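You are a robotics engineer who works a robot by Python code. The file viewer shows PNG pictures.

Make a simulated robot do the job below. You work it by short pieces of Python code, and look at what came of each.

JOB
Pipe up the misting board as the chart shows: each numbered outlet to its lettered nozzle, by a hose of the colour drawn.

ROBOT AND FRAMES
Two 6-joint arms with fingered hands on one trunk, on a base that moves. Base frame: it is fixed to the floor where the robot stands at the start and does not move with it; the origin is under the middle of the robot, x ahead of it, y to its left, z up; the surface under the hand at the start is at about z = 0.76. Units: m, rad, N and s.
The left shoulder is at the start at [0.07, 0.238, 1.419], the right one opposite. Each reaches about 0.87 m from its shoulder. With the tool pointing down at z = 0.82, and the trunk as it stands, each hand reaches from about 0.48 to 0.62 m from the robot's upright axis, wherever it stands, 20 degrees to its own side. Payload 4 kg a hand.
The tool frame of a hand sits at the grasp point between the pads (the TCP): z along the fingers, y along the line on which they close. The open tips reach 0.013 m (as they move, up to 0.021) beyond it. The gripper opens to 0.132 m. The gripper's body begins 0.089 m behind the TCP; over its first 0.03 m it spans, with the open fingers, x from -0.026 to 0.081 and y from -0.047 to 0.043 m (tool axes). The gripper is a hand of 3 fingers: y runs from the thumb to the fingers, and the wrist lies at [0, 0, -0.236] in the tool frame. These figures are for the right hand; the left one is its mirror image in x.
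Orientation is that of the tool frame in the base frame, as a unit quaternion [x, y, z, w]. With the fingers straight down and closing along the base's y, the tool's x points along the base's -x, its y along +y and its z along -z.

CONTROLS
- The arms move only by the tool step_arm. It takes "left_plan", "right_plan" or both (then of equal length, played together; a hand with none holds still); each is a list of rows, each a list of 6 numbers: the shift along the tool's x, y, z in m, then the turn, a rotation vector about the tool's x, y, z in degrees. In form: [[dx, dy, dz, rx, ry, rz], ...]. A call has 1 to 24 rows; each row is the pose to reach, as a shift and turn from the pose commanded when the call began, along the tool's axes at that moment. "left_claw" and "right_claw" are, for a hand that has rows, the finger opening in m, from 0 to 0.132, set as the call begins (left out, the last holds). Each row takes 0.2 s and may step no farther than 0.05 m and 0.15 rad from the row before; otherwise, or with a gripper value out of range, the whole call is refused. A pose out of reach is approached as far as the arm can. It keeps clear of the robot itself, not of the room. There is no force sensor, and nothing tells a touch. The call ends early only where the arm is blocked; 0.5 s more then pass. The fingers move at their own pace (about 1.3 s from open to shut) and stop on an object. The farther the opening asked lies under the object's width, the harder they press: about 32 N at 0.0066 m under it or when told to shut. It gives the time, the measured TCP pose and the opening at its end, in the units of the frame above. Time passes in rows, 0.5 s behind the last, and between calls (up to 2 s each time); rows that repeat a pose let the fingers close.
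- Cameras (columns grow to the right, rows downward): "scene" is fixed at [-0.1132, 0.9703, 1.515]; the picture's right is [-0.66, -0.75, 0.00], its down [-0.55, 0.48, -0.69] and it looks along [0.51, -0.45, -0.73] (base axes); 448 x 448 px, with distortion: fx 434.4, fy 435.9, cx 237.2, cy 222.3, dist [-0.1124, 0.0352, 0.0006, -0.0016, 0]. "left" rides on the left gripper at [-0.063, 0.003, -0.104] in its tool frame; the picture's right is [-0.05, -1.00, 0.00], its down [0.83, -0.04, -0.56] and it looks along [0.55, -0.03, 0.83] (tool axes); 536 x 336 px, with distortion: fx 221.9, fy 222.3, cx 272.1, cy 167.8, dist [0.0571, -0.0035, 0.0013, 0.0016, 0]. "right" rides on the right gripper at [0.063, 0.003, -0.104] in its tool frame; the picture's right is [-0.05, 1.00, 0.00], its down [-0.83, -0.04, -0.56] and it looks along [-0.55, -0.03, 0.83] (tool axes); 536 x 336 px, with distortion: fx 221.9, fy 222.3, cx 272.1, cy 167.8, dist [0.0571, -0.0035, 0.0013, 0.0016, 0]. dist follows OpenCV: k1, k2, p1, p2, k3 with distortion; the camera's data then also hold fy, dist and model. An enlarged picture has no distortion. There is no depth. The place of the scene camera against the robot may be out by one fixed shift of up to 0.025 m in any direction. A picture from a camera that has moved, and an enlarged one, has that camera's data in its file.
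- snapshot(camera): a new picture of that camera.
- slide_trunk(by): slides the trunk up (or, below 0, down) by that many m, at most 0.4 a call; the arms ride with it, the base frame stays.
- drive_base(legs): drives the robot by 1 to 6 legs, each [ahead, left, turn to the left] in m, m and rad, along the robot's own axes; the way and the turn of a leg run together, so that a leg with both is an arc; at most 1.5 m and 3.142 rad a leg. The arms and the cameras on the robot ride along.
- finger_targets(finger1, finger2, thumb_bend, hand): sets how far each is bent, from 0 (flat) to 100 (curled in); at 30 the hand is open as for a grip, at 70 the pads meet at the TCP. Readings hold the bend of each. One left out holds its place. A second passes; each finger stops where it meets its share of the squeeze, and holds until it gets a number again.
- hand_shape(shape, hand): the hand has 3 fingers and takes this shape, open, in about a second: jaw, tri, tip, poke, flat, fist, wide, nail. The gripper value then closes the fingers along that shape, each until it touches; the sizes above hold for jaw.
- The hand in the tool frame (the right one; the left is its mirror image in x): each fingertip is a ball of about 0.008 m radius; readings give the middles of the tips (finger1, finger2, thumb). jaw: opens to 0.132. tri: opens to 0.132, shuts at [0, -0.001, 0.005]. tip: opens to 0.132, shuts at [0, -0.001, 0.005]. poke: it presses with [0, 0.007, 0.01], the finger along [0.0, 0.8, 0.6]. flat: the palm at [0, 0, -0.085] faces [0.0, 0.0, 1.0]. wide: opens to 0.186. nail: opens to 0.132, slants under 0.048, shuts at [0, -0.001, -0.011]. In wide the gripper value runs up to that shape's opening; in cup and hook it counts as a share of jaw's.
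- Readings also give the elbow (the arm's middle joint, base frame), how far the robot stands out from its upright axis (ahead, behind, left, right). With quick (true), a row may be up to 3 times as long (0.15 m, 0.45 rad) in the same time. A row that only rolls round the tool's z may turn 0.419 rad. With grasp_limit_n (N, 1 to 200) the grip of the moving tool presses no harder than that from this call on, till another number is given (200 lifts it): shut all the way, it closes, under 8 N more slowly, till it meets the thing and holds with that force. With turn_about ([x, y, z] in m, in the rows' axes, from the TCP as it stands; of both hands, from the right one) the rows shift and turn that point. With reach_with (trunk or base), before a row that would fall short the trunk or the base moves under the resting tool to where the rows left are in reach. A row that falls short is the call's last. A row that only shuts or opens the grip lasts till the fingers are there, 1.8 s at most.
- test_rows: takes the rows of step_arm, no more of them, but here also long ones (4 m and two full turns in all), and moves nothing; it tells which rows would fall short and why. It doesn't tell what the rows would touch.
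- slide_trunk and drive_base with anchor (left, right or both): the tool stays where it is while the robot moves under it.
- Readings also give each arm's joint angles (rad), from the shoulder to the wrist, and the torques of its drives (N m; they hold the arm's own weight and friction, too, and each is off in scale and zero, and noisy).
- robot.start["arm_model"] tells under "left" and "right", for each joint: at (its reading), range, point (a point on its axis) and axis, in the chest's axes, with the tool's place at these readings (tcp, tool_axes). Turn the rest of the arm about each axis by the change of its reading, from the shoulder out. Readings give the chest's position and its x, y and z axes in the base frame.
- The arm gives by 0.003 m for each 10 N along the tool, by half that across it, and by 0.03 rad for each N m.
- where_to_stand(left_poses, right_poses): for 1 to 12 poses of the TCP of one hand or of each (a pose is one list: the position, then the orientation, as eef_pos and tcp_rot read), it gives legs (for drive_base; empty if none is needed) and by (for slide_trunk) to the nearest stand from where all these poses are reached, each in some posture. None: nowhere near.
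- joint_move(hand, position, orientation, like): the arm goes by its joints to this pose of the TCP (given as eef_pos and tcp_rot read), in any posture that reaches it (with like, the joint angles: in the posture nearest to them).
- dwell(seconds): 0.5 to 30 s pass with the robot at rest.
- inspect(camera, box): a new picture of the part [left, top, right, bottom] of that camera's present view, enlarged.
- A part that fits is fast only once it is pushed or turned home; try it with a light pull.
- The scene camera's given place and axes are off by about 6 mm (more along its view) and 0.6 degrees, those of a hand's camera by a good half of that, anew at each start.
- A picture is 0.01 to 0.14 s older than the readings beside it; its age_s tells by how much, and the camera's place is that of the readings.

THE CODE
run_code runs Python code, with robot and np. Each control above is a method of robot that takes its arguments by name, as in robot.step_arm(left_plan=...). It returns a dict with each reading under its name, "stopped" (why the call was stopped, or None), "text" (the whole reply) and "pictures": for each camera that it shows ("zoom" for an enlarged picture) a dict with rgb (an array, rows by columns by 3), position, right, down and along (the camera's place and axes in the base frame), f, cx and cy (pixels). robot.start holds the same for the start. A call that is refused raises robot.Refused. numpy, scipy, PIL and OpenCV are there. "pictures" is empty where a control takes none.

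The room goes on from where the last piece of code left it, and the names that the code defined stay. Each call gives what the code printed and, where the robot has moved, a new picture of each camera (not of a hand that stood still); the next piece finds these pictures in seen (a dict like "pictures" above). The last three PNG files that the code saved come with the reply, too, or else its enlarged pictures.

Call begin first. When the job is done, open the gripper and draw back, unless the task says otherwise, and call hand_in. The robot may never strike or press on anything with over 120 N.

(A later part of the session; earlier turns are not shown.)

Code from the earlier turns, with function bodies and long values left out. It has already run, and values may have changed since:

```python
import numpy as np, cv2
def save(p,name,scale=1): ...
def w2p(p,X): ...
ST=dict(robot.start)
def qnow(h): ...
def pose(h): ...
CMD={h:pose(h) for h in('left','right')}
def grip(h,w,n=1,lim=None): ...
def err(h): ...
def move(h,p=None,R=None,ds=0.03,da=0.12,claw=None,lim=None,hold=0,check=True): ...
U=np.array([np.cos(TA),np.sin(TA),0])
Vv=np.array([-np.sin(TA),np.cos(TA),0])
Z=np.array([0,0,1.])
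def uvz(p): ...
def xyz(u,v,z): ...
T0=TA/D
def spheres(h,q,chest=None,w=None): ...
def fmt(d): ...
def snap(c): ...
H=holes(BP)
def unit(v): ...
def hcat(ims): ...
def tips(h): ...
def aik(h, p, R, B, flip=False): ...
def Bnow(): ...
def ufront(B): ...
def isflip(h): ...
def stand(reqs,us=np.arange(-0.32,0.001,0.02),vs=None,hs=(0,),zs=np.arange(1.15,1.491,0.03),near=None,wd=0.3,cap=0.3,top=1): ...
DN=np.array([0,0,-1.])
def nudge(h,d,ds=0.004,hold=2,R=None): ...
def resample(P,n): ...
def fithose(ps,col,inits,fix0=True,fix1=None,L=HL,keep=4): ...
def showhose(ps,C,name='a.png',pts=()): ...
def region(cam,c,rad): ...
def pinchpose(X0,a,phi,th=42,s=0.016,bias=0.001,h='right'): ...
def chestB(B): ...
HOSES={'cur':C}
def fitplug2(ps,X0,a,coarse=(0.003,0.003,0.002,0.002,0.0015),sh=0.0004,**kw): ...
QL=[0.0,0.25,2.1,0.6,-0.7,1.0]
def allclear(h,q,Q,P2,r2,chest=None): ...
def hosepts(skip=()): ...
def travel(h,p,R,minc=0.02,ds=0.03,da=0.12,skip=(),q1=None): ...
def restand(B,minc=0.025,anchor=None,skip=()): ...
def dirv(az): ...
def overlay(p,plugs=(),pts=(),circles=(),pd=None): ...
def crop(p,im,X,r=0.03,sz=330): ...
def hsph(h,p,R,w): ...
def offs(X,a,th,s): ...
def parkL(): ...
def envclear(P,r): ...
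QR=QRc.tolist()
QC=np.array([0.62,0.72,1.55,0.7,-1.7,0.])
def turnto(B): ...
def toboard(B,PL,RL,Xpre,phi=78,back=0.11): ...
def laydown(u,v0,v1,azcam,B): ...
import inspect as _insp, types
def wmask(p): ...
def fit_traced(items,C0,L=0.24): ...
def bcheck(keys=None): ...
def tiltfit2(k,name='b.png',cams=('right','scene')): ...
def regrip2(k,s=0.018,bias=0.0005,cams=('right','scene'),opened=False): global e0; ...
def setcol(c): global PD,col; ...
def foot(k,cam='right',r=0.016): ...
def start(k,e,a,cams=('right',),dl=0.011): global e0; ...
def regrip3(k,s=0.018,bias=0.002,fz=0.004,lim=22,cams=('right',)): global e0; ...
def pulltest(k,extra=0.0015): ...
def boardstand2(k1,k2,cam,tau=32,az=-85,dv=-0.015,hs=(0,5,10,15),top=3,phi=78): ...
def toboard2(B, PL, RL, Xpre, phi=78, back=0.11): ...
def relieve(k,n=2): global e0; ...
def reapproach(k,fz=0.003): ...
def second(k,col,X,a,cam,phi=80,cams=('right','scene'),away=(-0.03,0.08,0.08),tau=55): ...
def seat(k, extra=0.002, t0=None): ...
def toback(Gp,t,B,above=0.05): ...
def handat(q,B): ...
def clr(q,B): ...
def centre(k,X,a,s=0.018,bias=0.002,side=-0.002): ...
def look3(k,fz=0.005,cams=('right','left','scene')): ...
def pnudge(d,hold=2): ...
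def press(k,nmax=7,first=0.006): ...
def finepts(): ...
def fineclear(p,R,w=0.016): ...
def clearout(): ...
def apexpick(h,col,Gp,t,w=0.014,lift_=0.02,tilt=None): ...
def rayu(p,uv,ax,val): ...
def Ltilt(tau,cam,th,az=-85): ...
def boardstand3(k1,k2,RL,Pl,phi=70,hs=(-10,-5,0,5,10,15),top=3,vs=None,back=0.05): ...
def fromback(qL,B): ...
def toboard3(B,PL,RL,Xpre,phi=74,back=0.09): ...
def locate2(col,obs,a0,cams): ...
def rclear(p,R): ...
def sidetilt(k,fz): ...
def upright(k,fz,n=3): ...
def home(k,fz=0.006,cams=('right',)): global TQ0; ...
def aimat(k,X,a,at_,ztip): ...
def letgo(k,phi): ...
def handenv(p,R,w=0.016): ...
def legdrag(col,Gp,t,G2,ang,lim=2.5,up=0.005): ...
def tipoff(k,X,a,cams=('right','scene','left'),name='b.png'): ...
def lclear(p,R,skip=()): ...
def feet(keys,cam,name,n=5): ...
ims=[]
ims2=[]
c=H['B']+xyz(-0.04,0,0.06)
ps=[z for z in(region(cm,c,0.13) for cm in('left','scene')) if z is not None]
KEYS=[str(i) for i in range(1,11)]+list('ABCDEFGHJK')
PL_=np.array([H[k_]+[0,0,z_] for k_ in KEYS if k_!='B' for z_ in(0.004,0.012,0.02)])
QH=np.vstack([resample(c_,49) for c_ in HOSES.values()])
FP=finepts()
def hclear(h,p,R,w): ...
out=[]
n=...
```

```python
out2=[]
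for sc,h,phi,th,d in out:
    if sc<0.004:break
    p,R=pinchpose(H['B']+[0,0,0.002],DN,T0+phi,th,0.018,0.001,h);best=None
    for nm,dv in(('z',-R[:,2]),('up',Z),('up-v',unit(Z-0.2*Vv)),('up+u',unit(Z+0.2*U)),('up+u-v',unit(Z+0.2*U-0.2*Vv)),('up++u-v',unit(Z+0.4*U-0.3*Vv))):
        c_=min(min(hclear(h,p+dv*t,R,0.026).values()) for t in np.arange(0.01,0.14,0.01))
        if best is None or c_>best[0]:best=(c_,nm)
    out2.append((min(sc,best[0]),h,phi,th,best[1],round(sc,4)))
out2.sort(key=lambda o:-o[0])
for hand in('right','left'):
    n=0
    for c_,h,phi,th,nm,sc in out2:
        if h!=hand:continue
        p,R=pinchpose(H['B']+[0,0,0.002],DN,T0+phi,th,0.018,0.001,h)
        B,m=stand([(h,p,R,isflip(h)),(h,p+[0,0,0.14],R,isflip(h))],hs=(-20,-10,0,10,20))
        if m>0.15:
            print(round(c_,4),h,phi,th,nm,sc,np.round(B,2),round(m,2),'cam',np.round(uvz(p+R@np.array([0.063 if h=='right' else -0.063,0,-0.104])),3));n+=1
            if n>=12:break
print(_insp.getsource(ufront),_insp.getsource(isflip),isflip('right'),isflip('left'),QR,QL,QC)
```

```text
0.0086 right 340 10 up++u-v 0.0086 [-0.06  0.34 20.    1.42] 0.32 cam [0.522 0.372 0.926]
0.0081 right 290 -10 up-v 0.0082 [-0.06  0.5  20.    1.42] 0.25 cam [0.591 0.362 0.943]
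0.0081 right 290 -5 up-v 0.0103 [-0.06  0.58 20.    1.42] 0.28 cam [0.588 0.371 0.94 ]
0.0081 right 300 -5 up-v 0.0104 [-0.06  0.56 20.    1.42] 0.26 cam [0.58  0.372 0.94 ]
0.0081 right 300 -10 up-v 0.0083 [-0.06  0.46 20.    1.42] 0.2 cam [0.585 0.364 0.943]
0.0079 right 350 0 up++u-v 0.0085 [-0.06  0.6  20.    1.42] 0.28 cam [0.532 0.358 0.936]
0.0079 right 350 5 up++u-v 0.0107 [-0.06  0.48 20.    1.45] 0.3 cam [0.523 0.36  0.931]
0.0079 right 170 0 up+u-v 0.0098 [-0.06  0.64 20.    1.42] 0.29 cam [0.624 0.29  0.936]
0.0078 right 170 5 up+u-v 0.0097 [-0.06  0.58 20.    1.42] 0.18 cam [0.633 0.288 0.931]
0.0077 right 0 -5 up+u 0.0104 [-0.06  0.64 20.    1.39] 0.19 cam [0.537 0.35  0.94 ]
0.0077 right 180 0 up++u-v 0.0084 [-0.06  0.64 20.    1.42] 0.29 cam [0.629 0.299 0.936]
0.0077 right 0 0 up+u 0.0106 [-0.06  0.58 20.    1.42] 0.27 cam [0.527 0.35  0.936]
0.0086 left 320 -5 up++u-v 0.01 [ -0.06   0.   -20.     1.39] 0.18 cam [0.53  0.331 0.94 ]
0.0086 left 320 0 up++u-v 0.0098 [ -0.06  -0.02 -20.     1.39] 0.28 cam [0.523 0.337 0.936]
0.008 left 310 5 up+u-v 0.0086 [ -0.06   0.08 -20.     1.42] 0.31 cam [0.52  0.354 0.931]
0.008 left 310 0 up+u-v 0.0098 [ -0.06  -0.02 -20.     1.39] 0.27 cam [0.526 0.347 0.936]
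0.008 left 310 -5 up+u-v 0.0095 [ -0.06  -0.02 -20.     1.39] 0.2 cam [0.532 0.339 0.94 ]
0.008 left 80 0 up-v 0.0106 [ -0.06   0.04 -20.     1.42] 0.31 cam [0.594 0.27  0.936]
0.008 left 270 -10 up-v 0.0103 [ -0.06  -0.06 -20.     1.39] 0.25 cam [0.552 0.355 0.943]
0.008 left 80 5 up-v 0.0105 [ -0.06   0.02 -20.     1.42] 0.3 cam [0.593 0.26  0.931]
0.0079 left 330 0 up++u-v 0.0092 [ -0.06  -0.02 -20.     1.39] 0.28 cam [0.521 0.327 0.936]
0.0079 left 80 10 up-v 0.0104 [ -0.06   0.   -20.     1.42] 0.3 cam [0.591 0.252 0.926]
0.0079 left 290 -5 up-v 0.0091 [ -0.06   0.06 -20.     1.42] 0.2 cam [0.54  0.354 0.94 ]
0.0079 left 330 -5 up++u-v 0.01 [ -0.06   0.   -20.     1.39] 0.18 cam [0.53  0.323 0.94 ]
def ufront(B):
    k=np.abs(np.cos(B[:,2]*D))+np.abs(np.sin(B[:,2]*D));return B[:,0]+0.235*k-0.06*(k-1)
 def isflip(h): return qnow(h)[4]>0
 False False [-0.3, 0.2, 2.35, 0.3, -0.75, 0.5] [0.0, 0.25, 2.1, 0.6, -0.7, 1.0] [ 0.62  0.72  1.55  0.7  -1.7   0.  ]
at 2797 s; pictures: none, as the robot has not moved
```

```python
for h,phi,th,dv in(('right',300,-5,unit(Z-0.2*Vv)),('right',290,-5,unit(Z-0.2*Vv)),('right',340,10,unit(Z+0.4*U-0.3*Vv)),('left',80,5,unit(Z-0.2*Vv)),('left',80,10,unit(Z-0.2*Vv))):
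    p,R=pinchpose(H['B']+[0,0,0.002],DN,T0+phi,th,0.018,0.001,h)
    for hs in((0,),(10,),(20,)):
        B,m=stand([(h,p-[0,0,0.012],R,False),(h,p+dv*0.15,R,False)],hs=hs,us=np.arange(-0.2,0.001,0.01),wd=0.1)
        if m>0.05:
            ch=chestB(B);o='left' if h=='right' else 'right';q=aik(h,p,R,B)[0][0]
            print(h,phi,th,np.round(B,2),round(m,2),np.round(q,2),fmt({k_:v for k_,v in allclear(o,np.array(QL if o=='left' else QR),hosepts(()),*spheres(h,q,ch),ch).items() if v<0.12}))
```

```text
right 300 -5 [-0.01  0.46  0.    1.39] 0.12 [ 0.68 -0.13  0.67 -0.01 -1.37  0.07] {}
right 300 -5 [-0.04  0.62 10.    1.39] 0.17 [ 0.6   0.33  0.74  0.36 -1.4  -0.1 ] {}
right 300 -5 [-0.06  0.62 20.    1.39] 0.27 [ 0.44  0.54  0.84  0.58 -1.4  -0.04] {}
right 290 -5 [-0.01  0.44  0.    1.39] 0.13 [ 0.67 -0.16  0.69 -0.04 -1.36  0.27] {}
right 290 -5 [-0.04  0.64 10.    1.39] 0.19 [ 0.59  0.37  0.74  0.4  -1.39  0.04] {}
right 290 -5 [-0.06  0.68 20.    1.36] 0.3 [ 0.4   0.67  0.88  0.71 -1.42  0.08] {}
right 340 10 [-0.07  0.48  0.    1.3 ] 0.32 [ 0.69 -0.17  0.93 -0.18 -1.46 -0.61] {'chart': 0.07}
right 340 10 [-0.1   0.38 10.    1.3 ] 0.31 [ 0.74 -0.14  0.85 -0.19 -1.44 -0.44] {}
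right 340 10 [-0.07  0.28 20.    1.36] 0.31 [ 0.62 -0.14  0.86 -0.23 -1.35 -0.26] {}
left 80 5 [-0.02  0.12  0.    1.39] 0.17 [ 0.63 -0.09  0.77 -0.16 -1.37  0.41] {'shelf': 0.033}
left 80 5 [-0.05  0.08 10.    1.27] 0.09 [ 0.91 -0.2   0.62 -0.21 -1.51  0.33] {'shelf': 0.076}
left 80 10 [-0.02  0.1   0.    1.39] 0.18 [ 0.61 -0.09  0.79 -0.25 -1.37  0.43] {'shelf': 0.025}
left 80 10 [-0.04  0.04 10.    1.3 ] 0.13 [ 0.85 -0.17  0.65 -0.28 -1.45  0.31] {'shelf': 0.077}
at 2797 s; pictures: none, as the robot has not moved
```

```python
rs=[]
for phi in range(315,360,5):
    for th in(0,3,6,9,12):
        p,R=pinchpose(H['B']+[0,0,0.002],DN,T0+phi,th,0.018,0.002);c0=min(min(hclear('right',p+[0,0,dz],R,0.026).values()) for dz in(0,-0.003))
        for du in(0.2,0.3,0.4,0.5):
            for dv_ in(-0.1,-0.2,-0.3):
                dv=unit(Z+du*U+dv_*Vv);c_=min(min(hclear('right',p+dv*t,R,0.026).values()) for t in np.arange(0.01,0.14,0.01));rs.append((round(min(c0,c_),4),round(c0,4),phi,th,du,dv_))
rs.sort(reverse=True);print(rs[:10])
print(uvz(pose('left')[0]),qnow('left'),qnow('right'))
parkL();print(uvz(pose('left')[0]))
```

```text
[(0.0085, 0.0091, 350, 3, 0.5, -0.2), (0.0085, 0.0089, 350, 6, 0.5, -0.2), (0.0084, 0.0098, 355, 3, 0.5, -0.2), (0.0084, 0.0098, 355, 0, 0.5, -0.2), (0.0084, 0.0091, 350, 3, 0.4, -0.2), (0.0084, 0.0089, 350, 6, 0.4, -0.2), (0.0083, 0.0098, 355, 3, 0.3, -0.1), (0.0083, 0.0098, 355, 0, 0.3, -0.1), (0.0083, 0.0083, 345, 6, 0.5, -0.3), (0.0083, 0.0083, 345, 6, 0.4, -0.2)]
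[0.4706 0.2244 1.2595] [ 1.105 -0.332  0.925  0.237 -1.836 -1.133] [-0.304  0.257  2.36   0.307 -0.74   0.545]
[0.3915 0.4534 1.2505]
at 2803 s; pictures: scene, left
```

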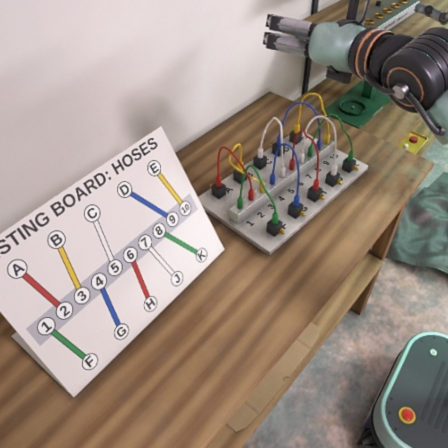

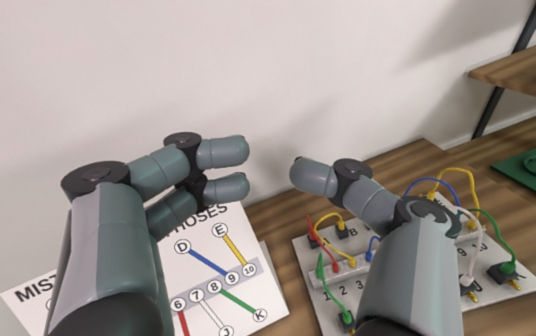

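```python
PHB,THB=350,5;dvB=unit(Z+0.45*U-0.2*Vv)
pB,RB=pinchpose(H['B']+[0,0,0.002],DN,T0+PHB,THB,0.018,0.002)
for hs in((0,),(5,),(10,),(15,)):
    B,m=stand([('right',pB-[0,0,0.012],RB,False),('right',pB+dvB*0.15,RB,False),('right',pB+dvB*0.15+[0,0,0.03],RB,False)],hs=hs,us=np.arange(-0.2,0.001,0.01),zs=np.arange(1.24,1.47,0.02),wd=0.1)
    ch=chestB(B);q=aik('right',pB,RB,B)[0][0]
    print(np.round(B,2),round(m,2),np.round(q,2),fmt({k_:v for k_,v in allclear('left',qnow('left'),hosepts(()),*spheres('right',q,ch),ch).items() if v<0.15}),fmt({k_:v for k_,v in allclear('right',q,hosepts(()),np.full((1,3),9.),np.zeros(1),ch).items() if v<0.1}))
    if hs==(10,):BB=B
```

```text
[-0.01  0.5   0.    1.4 ] 0.3 [ 0.55 -0.11  0.87 -0.09 -1.33 -0.82] {'chart': 0.142} {'table': 0.059, 'board': 0.016, 'hose': 0.009}
[-0.03  0.5   5.    1.4 ] 0.3 [ 0.55 -0.01  0.88 -0.01 -1.33 -0.79] {'chart': 0.149} {'table': 0.058, 'board': 0.015, 'hose': 0.009}
[-0.05  0.48 10.    1.4 ] 0.3 [ 0.55  0.05  0.86  0.03 -1.33 -0.74] {} {'table': 0.058, 'board': 0.015, 'hose': 0.009}
[-0.05  0.44 15.    1.42] 0.3 [ 0.51  0.07  0.87  0.04 -1.29 -0.67] {} {'table': 0.058, 'board': 0.015, 'hose': 0.009}
at 2803 s; pictures: none, as the robot has not moved
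```

```python
BB=np.array([-0.075,0.46,10,1.36])
print([round(float(aik('right',p_,RB,BB)[1][0]),2) for p_ in(pB-[0,0,0.012],pB+dvB*0.15,pB+dvB*0.18)],ufront(BB[None]))
restand([-0.19,0.46,10,Bnow()[3]],minc=0.03)
restand(np.r_[BB[:3],Bnow()[3]],minc=0.03)
restand(np.r_[Bnow()[:3],BB[3]],minc=0.02)
print(Bnow(),[round(float(aik('right',p_,RB,Bnow())[1][0]),2) for p_ in(pB-[0,0,0.012],pB+dvB*0.15,pB+dvB*0.18)])
```

```text
[0.29, 0.32, 0.28] [0.1877]
base [-0.1893  0.4546 10.0919] None
base [-0.076   0.4622  9.8055] None
trunk [-0.1418, 0.4471, 1.3599] None
[-0.0763  0.4622  9.8055  1.3599] [0.27, 0.3, 0.26]
at 2809 s; pictures: scene, right, left
```

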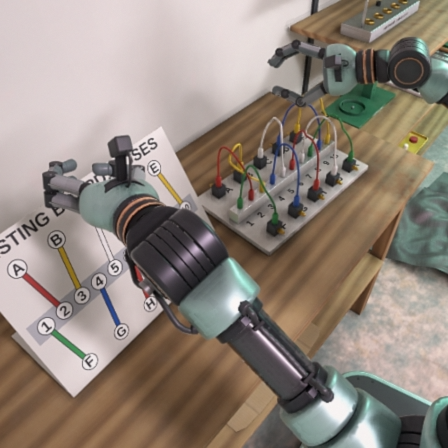

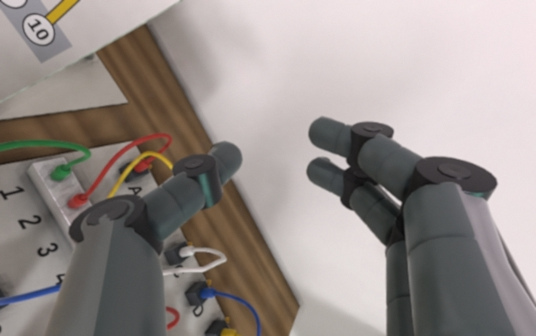

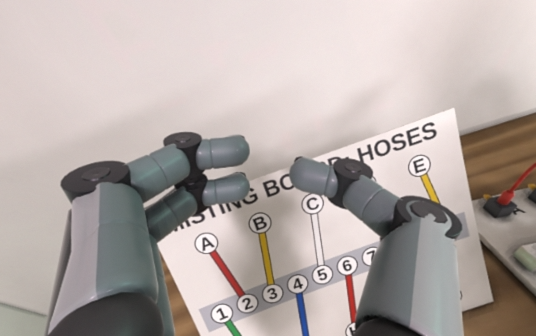

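```python
grip('right',0.026,n=2,lim=14)
travel('right',pB+dvB*0.15,RB,minc=0.02)
nudge('right',[0,0,0],hold=2)
k='B';setcol('yellow') if False else None
print(np.round(uvz(err('right')[0])*1000,1))
p=snap('right');ps=[p,region('scene',H['B']+xyz(-0.02,0,0.08),0.14)]
im=overlay(p,[(H[k_],DN) for k_ in 'ABC345'])
showhose([dict(p,rgb=im),ps[1]],np.vstack([HOSES[n_] for n_ in('3B','2A','5C','4G')]),'a.png')
save(hcat([foot(k_) for k_ in 'ABC']),'b.png')
```

```text
[ 1.6  0.3 -0.6]
Traceback (most recent call last):
  File "code492", line 10, in <module>
    save(hcat([foot(k_) for k_ in 'ABC']),'b.png')
               ~~~~^^^^
  File "code297", line 3, in foot
    im=crop(z,z['rgb'],H[k],r,300);im=(255*(im/255.)**0.6).astype(np.uint8);return im[::-1,::-1] if cam=='right' else im
              ~^^^^^^^
TypeError: 'NoneType' object is not subscriptable
at 2817 s; pictures: scene, right, a.png
```

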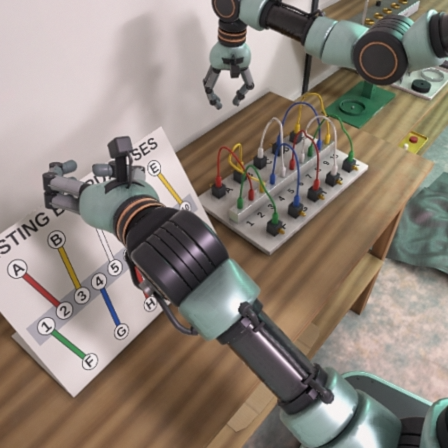

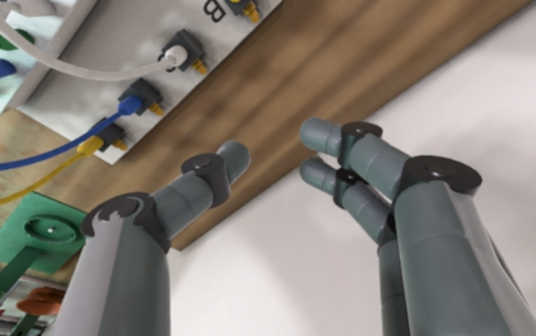

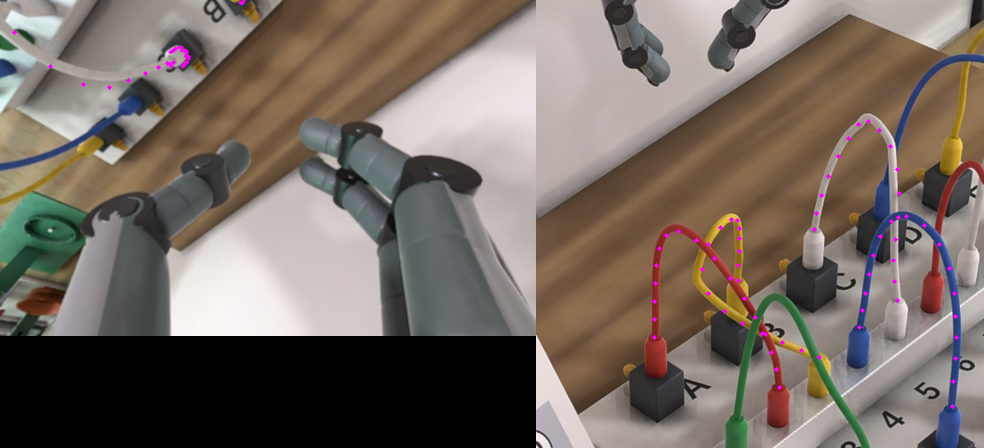

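```python
def viewB(name='a.png'):
    p=snap('right');s_=region('scene',H['B']+xyz(-0.01,0,0.06),0.11)
    save(hcat([overlay(p,[(H['B']+[0,0,0.002],DN)]),cv2.resize(s_['rgb'],(600,600))]),name)
move('right',pB+dvB*0.05,RB,ds=0.012,hold=3)
print(np.round(uvz(err('right')[0])*1000,1));viewB();save(foot('B'),'b.png')
```

```text
[-0.4  1.5 -0.3]
at 2820 s; pictures: scene, right, a.png, b.png
```

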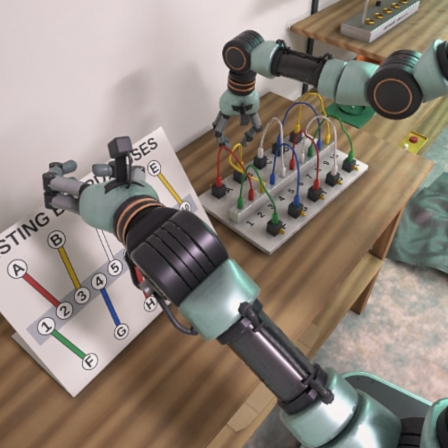

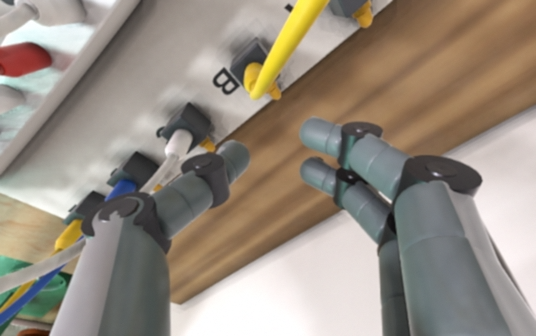

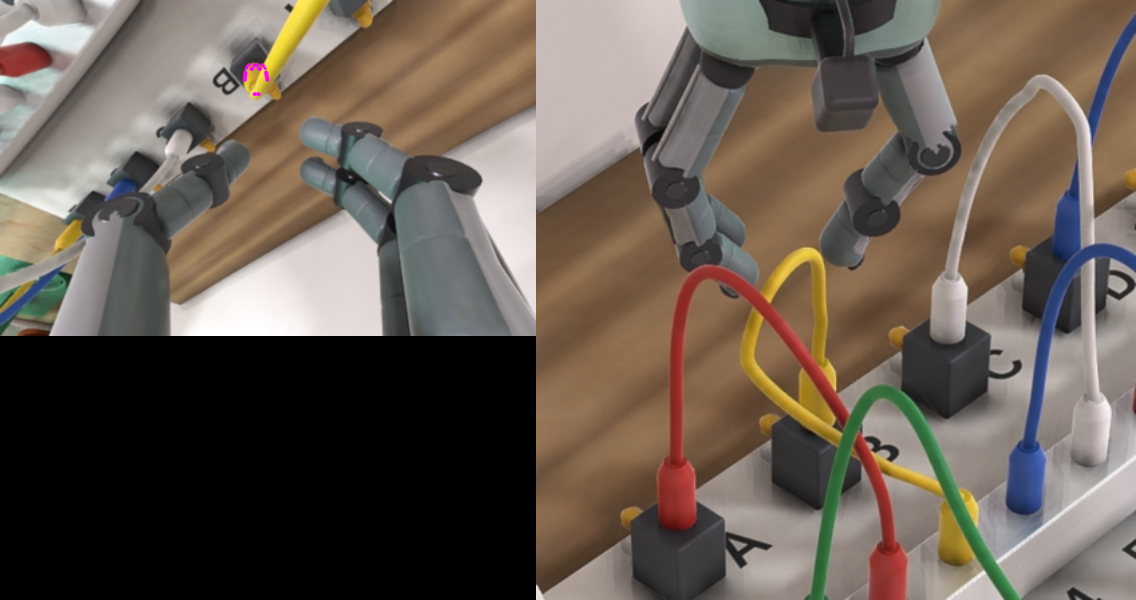

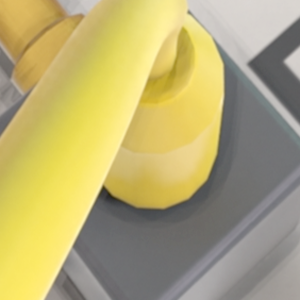

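```python
move('right',pB+dvB*0.022,RB,ds=0.008,hold=2);viewB('c.png')
e_=err('right')[0];print(np.round(uvz(e_)*1000,1))
move('right',pB+dvB*0.003,RB,ds=0.006,hold=3);print(np.round(uvz(err('right')[0])*1000,1));viewB('a.png')
def fitB(name='b.png',cams=('right','scene')):
    zs=[region(cm,H['B']+[0,0,0.014],0.03) for cm in cams];o=[]
    for z in zs:
        X_,a_,inl=fitplug2([z],H['B']+[0,0,0.002],DN,parts='bcr',coarse=(0.003,0.002,0.0015),sh=0.0002)
        hs=np.linspace(-0.006,0.010,161);dd=np.linalg.norm(w2p(z,H['B']+hs[:,None]*Z)-w2p(z,X_),axis=1);h_=hs[dd.argmin()]
        print('h',round(h_*1000,1),'face',np.round(uvz(X_-H['B'])*1000,1),np.round(uvz(a_),2),inl[0],end=' | ');o.append((X_,a_,h_))
    print();save(hcat([crop(z,overlay(z,[(H['B'],DN)]),H['B']+[0,0,0.012],0.028,450) for z in zs]),name);return o
o=fitB();print('offs',np.round(np.array(offs(o[0][0],DN,THB,0.018))*1000,1),np.round(np.array(offs(H['B']+[0,0,0.0023],DN,THB,0.018))*1000,1))
```

```text
[ 0.7  1.7 -0.3]
[ 0.5  2.4 -1. ]
h -1.1 face [-1.9  0.3  2.3] [ 0.01 -0.01 -1.  ] [(38, 38)] | h 2.1 face [-5.7  6.7  9.4] [ 0.03 -0.04 -1.  ] [(25, 30)] | 
offs [-1.2  0.8  2.2] [0.7 0.8 2.2]
at 2823 s; pictures: scene, right, c.png, a.png, b.png
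```

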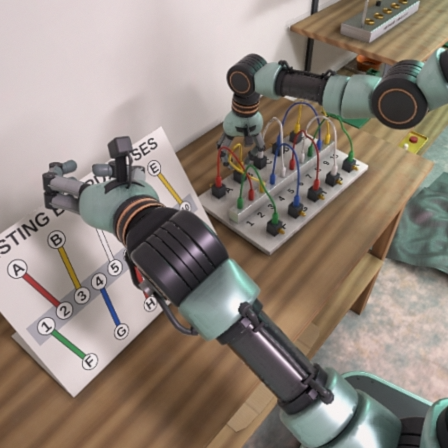

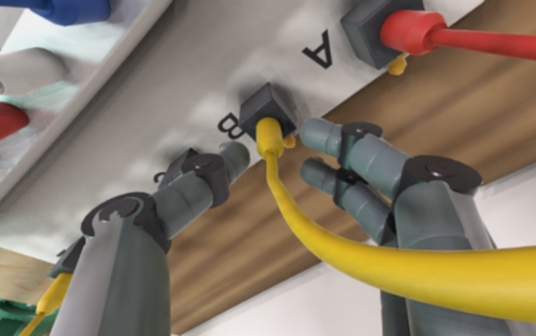

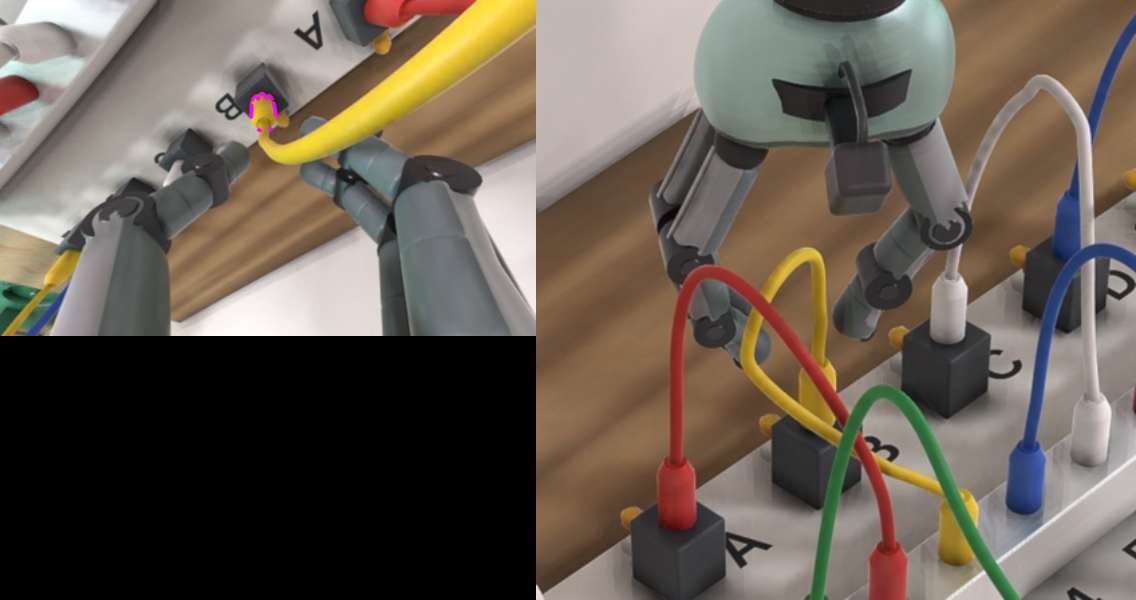

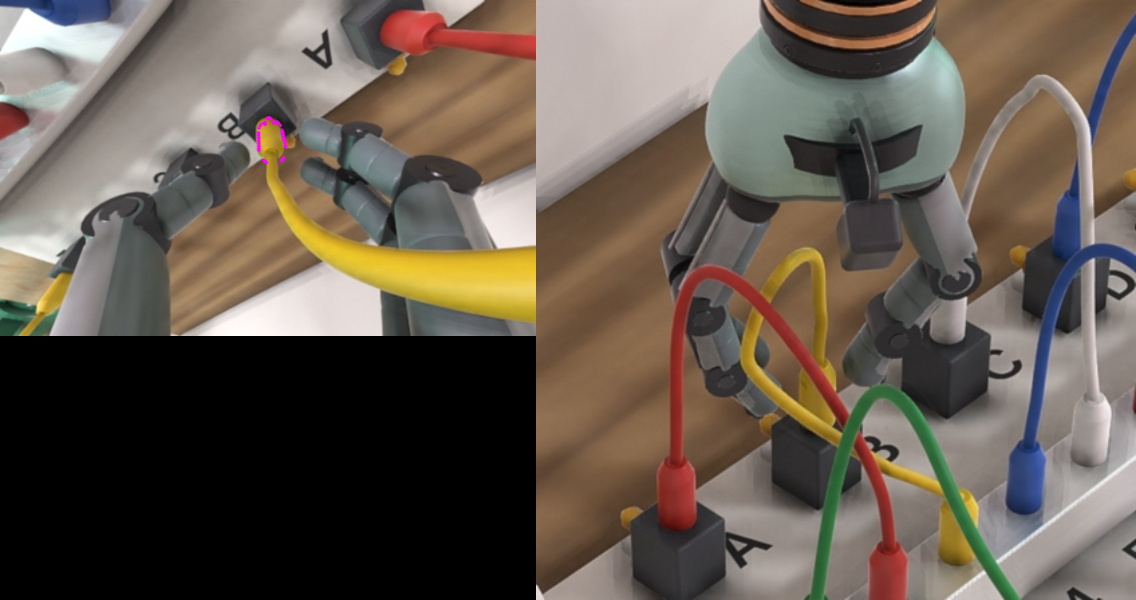

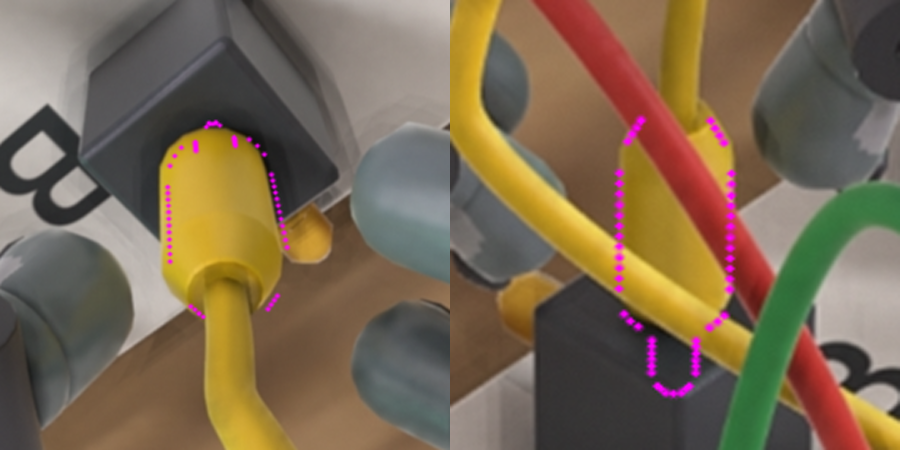

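```python
fB=dirv(PHB);sB=np.cross(DN,fB)
for i in range(3):
    o_=offs(o[0][0],DN,THB,0.018)
    if abs(o_[0]-0.0005)<0.0007 and abs(o_[2])<0.0013:break
    nudge('right',0.8*(fB*(o_[0]-0.0005)+sB*o_[2]),ds=0.002,hold=3)
    o=fitB();print('offs',np.round(np.array(offs(o[0][0],DN,THB,0.018))*1000,1))
grip('right',0.0,n=3,lim=28);nudge('right',[0,0,0],hold=1)
e0=err('right')[0];TQB=np.array(ST['right_joint torques']);print('tips',np.round(np.array(ST['right_fingertips'])*1000,1),'e0',np.round(uvz(e0)*1000,1),TQB)
o=fitB();print('offs',np.round(np.array(offs(o[0][0],DN,THB,0.018))*1000,1))
```

```text
h -0.6 face [-2.   0.4  3.1] [ 0.01 -0.01 -1.  ] [(37, 38)] | h 2.1 face [-5.8  6.8  9.5] [ 0.03 -0.04 -1.  ] [(25, 32)] | 
offs [-2.   0.3 -0.8]
h 0.5 face [-1.2  0.6  3.1] [ 0.02 -0.01 -1.  ] [(37, 38)] | h 2.1 face [-5.1  6.1  8.7] [ 0.03 -0.04 -1.  ] [(25, 31)] | 
offs [ 2.   0.6 -0.4]
h -0.4 face [-1.   0.5  1.8] [ 0.01 -0.01 -1.  ] [(36, 38)] | h 2.1 face [-6.   7.1  9.8] [ 0.03 -0.04 -1.  ] [(25, 30)] | 
offs [ 1.5  2.6 -0.5]
tips [[ 11.8  11.4   5.2]
 [-11.7  -4.6  -0.1]
 [ -0.1  -9.4   2.7]] e0 [-1.1  0.3 -1.7] [18.68  1.32  1.37  5.62  0.7   0.33 -0.08]
h 2.1 face [ 1.  -0.4  0.1] [-0.04 -0.06 -1.  ] [(15, 18)] | h 4.2 face [ 1.2 -2.2  2.2] [ 0.02 -0.19 -0.98] [(10, 17)] | 
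offs [ 4.5  3.5 -0.1]
at 2828 s; pictures: scene, right, b.png
```

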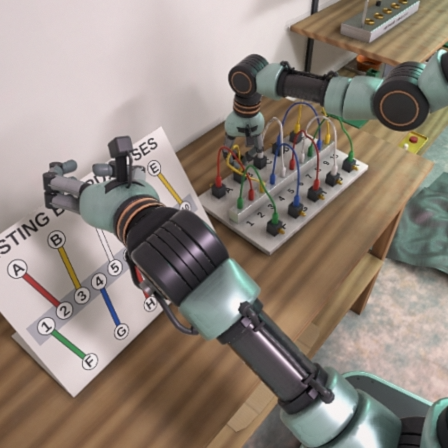

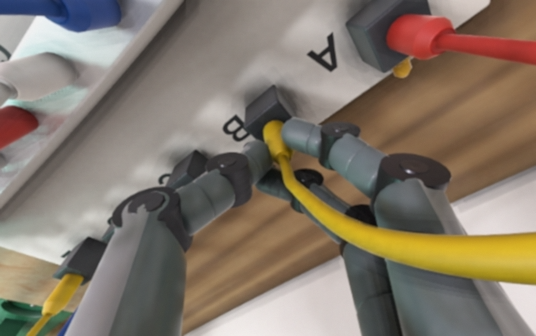

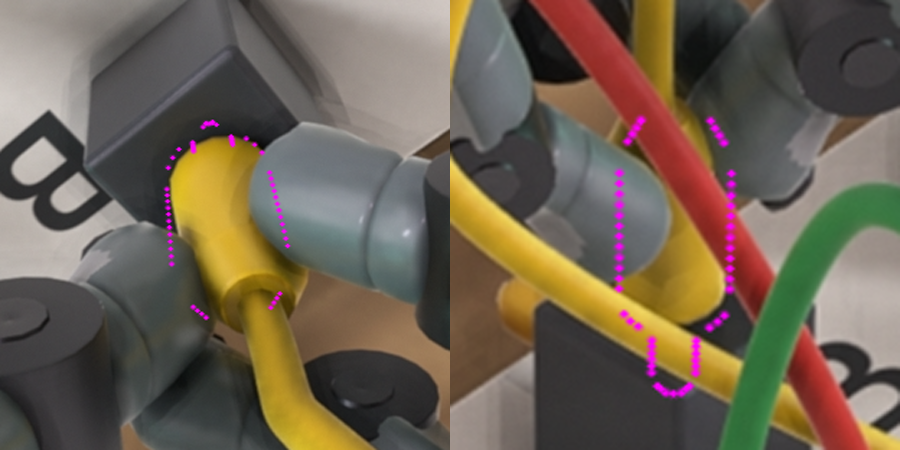

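```python
nudge('right',xyz(-0.001,-0.0015,-0.002),ds=0.002,hold=2)
ims=[];z0=CMD['right'][0][2]
def stepB(dz):
    nudge('right',[0,0,-dz],ds=0.002,hold=3)
    print(round((z0-CMD['right'][0][2])*1000,1),'z',round(pose('right')[0][2],4),'err',np.round(uvz(err('right')[0])*1000,1),np.round(np.array(ST['right_joint torques'])-TQB,1)[:4],end=' ')
    z=region('scene',H['B']+[0,0,0.014],0.03);ims.append(np.vstack([foot('B'),crop(z,overlay(z,[(H['B'],DN)]),H['B']+[0,0,0.006],0.02,300)]));print()
for dz in(0.003,0.003,0.003):stepB(dz)
save(hcat(ims[-4:]),'a.png')
```

```text
3.0 z 0.8318 err [1.  2.4 2.3] [-3.4  1.2 -0.3 -2.5] 
6.0 z 0.832 err [0.2 2.7 5.5] [-6.1 -0.3 -0.1 -4.3] 
9.0 z 0.8303 err [0.2 0.9 6.8] [-6.7  0.4 -0.4 -4.7]
at 2832 s; pictures: scene, right, a.png
```

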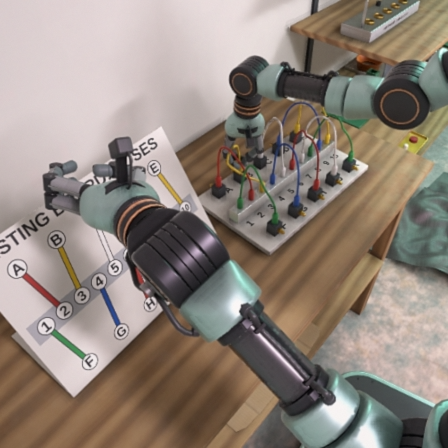

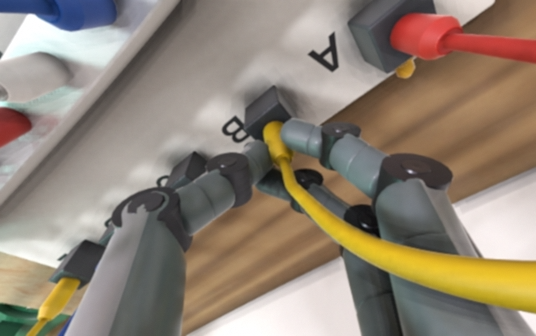

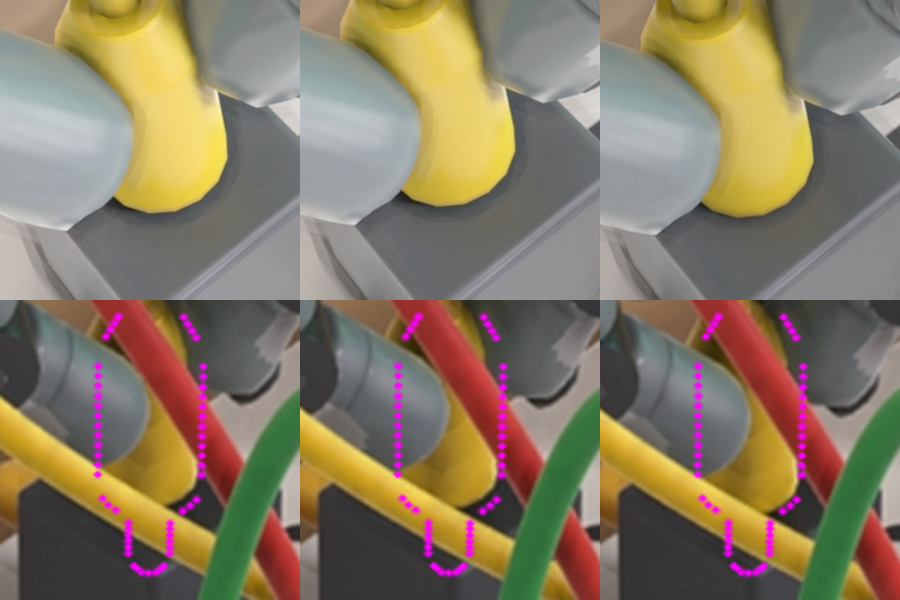

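```python
nudge('right',xyz(-0.0007,-0.0015,0),ds=0.002,hold=1)
for dz in(0.002,0.002,0.002):
    stepB(dz)
    if err('right')[0][2]>0.0105:break
save(hcat(ims[-4:]),'a.png')
```

```text
11.0 z 0.83 err [0.7 2.  8.5] [-8.1  0.9 -0.5 -5.2] 
13.0 z 0.829 err [0.4 2.9 9.5] [-10.    1.4  -0.4  -5.1] 
15.0 z 0.8287 err [ 0.3  2.8 11.2] [-9.9  1.  -0.2 -6.2]
at 2836 s; pictures: scene, a.png
```

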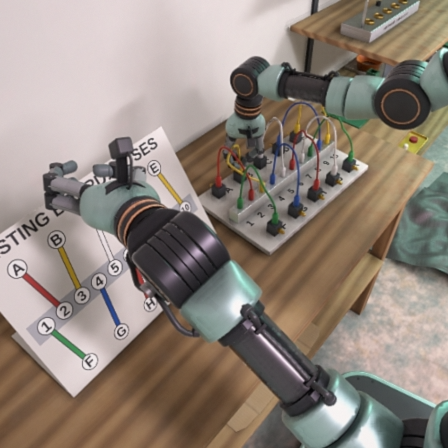

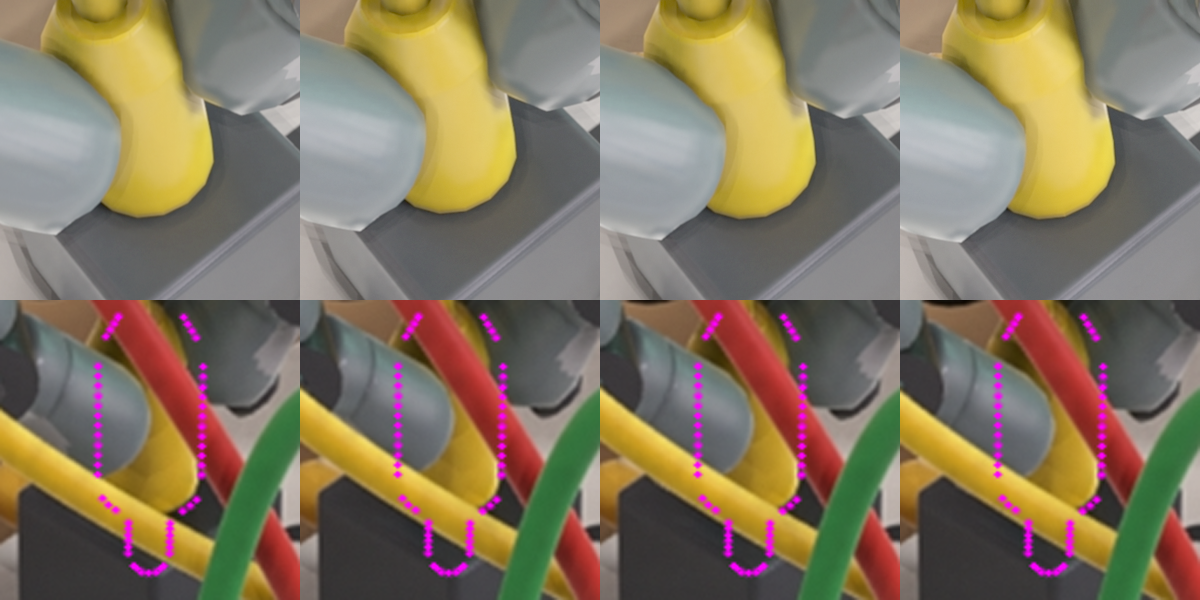

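```python
nudge('right',[0,0,err('right')[0][2]-0.004],ds=0.003,hold=1)
grip('right',0.026,n=3,lim=14)
nudge('right',[0,0,0.004],ds=0.003,hold=2)
o=fitB();print('offs',np.round(np.array(offs(o[0][0],DN,THB,0.018))*1000,1))
ims2=[]
for k_ in 'AB':
    z=region('scene',H[k_]+[0,0,0.014],0.03);ims2+=[crop(z,z['rgb'],H[k_]+[0,0,0.014],0.022,330),crop(z,overlay(z,[(H[k_],DN)]),H[k_]+[0,0,0.014],0.022,330)]
save(hcat(ims2),'a.png')
```

```text
h -1.3 face [-1.7  0.1  1.3] [-0.   -0.02 -1.  ] [(36, 38)] | h 1.0 face [-11.7  14.4  16.5] [ 0.02 -0.07 -1.  ] [(25, 34)] | 
offs [ 2.6 -4.9 -2.2]
at 2840 s; pictures: scene, right, b.png, a.png
```

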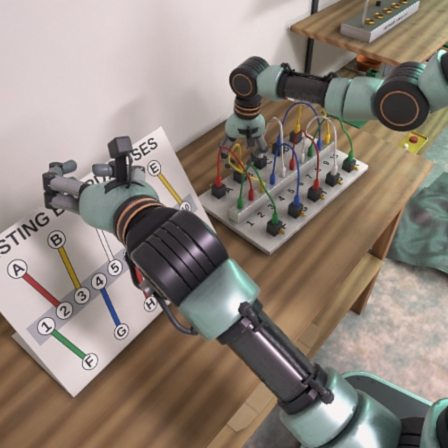

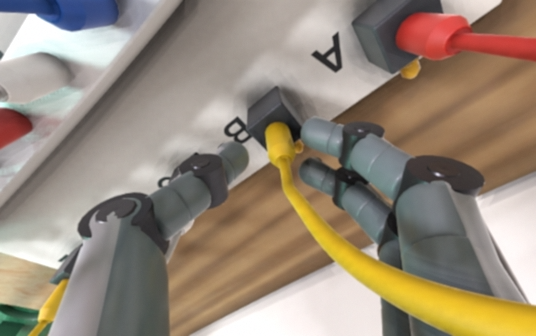

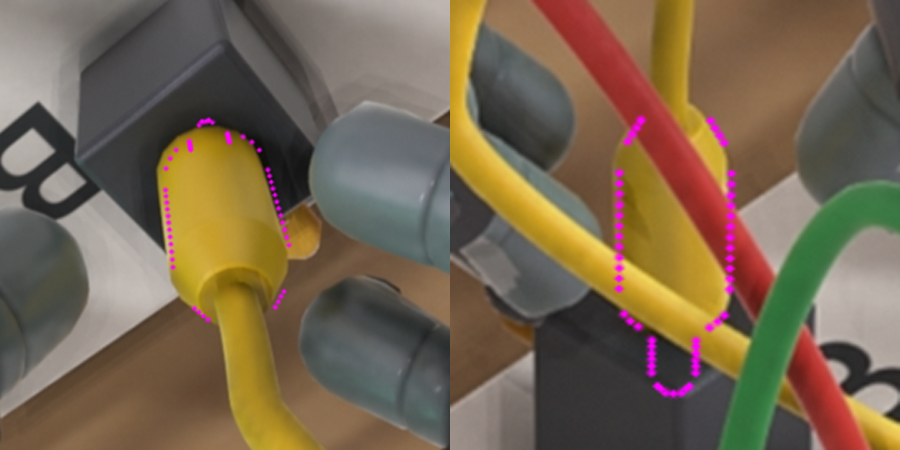

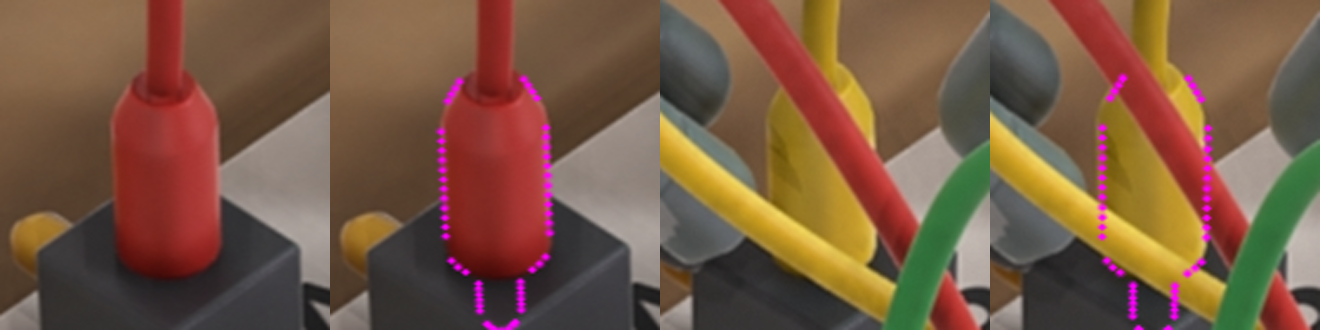

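```python
def fitR(h0=0.001):
    z=region('right',H['B']+[0,0,0.014],0.03)
    X_,a_,inl=fitplug2([z],H['B']+[0,0,h0],DN,parts='bcr',coarse=(0.003,0.002,0.0015),sh=0.0002)
    # slide along the camera ray to the known height, as one camera gives depth poorly
    r_=unit(X_-z['position']);X_=X_+r_*(H['B'][2]+h0-X_[2])/r_[2]
    return X_,a_,inl,z
for i in range(5):
    X_,a_,inl,z=fitR();o_=offs(X_,a_,THB,0.017);print(np.round(uvz(a_),2),inl[0],'offs',np.round(np.array(o_)*1000,1))
    if abs(o_[0]+0.0004)<0.0006 and abs(o_[2])<0.001 and abs(o_[1])<0.0018:break
    nudge('right',0.6*(fB*(o_[0]+0.0004)+sB*o_[2])+0.8*DN*o_[1],ds=0.002,hold=3)
print(np.round(uvz(err('right')[0])*1000,1))
```

```text
[-0.   -0.02 -1.  ] [(35, 38)] offs [ 2.8 -3.6 -2.4]
[-0.01 -0.01 -1.  ] [(37, 38)] offs [ 1.1  0.8 -2.9]
[-0.02 -0.01 -1.  ] [(37, 38)] offs [-0.3  0.8  0.2]
[-0.   1.6 -0.5]
at 2842 s; pictures: scene, 6728_zoom.png, 6732_zoom.png, 6736_zoom.png
```

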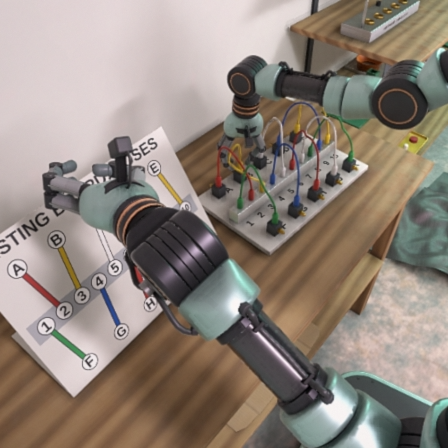

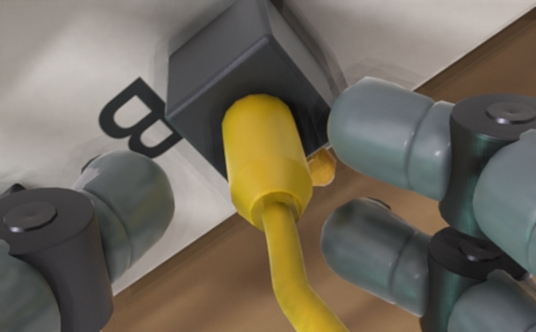

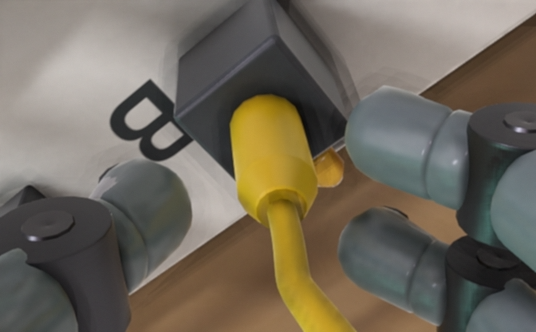

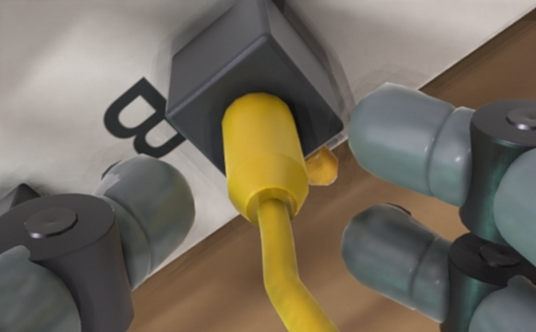

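```python
def two():
    z=region('scene',H['B']+[0,0,0.014],0.03);z2=region('right',H['B']+[0,0,0.014],0.03)
    return np.vstack([crop(z2,z2['rgb'],H['B']+[0,0,0.012],0.024,320),crop(z,overlay(z,[(H['B'],DN)]),H['B']+[0,0,0.012],0.024,320)])
ims=[two()]
grip('right',0.0,n=3,lim=24);nudge('right',[0,0,-0.002],ds=0.002,hold=2)
e0=err('right')[0];print('tips',np.round(np.array(ST['right_fingertips'])*1000,1),'e0',np.round(uvz(e0)*1000,1),np.round(np.array(ST['right_joint torques'])-TQB,1))
print(np.round(tips('right')-H['B'],4)@np.stack([U,Vv,Z],1)*1000)
ims.append(two());save(hcat(ims),'a.png')
```

```text
tips [[ 12.5  11.2   4.4]
 [-11.3  -3.5  -0.1]
 [  0.2 -11.2   2.7]] e0 [ 0.   1.3 -0.4] [-0.4  0.4 -0.4 -0.4 -0.2  0.1  0. ]
[[  0.5057  13.1649  17.2   ]
 [  9.3793 -13.2932  22.3   ]
 [ -4.0804 -12.0371  18.3   ]]
at 2845 s; pictures: scene, right, a.png
```

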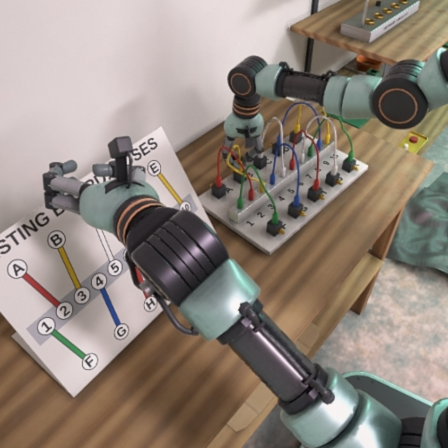

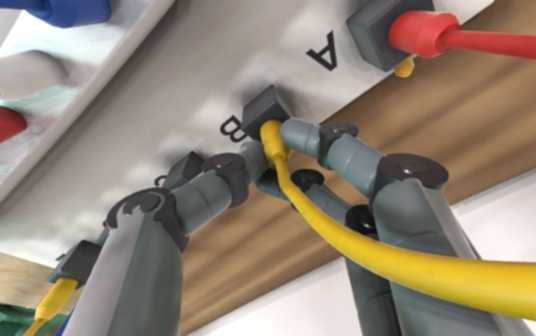

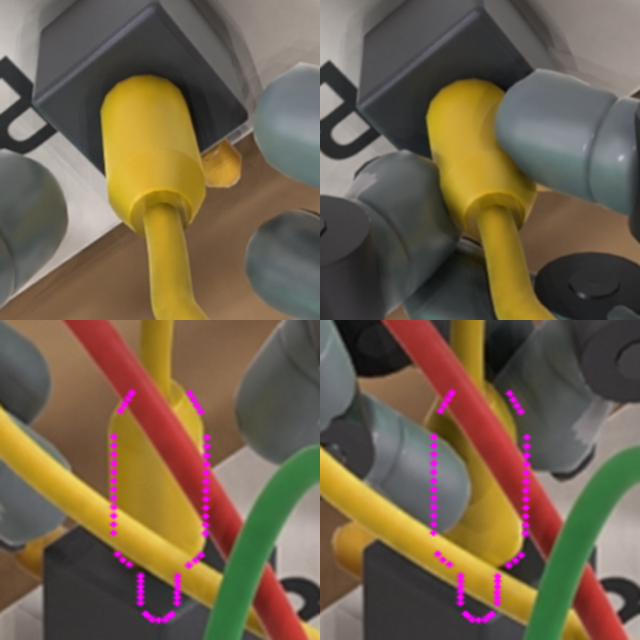

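```python
nudge('right',xyz(-0.001,-0.0008,-0.002),ds=0.002,hold=1)
ims=[];z0=CMD['right'][0][2]
def stepB(dz,du=0,dv=0):
    nudge('right',xyz(du,dv,-dz),ds=0.002,hold=3)
    print(round((z0-CMD['right'][0][2])*1000,1),'z',round(pose('right')[0][2],4),'err',np.round(uvz(err('right')[0])*1000,1),np.round(np.array(ST['right_joint torques'])-TQB,1)[:4],np.round(np.array(ST['right_fingertips'])[:,1]*1000,1));ims.append(two())
for dz in(0.003,0.003,0.002,0.002):
    stepB(dz)
    if err('right')[0][2]>0.0098:break
save(hcat(ims[-4:]),'a.png')
```

```text
3.0 z 0.829 err [1.1 0.9 5. ] [-4.2  0.2  0.1 -3.4] [ 11.2  -3.5 -11.2]
6.0 z 0.8285 err [1.3 1.  7.5] [-6.9  0.1 -0.5 -4.6] [  9.9  -3.5 -11.2]
8.0 z 0.8282 err [1.1 2.1 9.2] [-7.9 -0.1 -0.3 -4.7] [  9.9  -3.5 -11.2]
10.0 z 0.8272 err [ 0.1  1.7 10.2] [-8.9 -0.3 -0.2 -5.2] [ 10.9  -3.5 -10.3]
at 2850 s; pictures: scene, a.png
```

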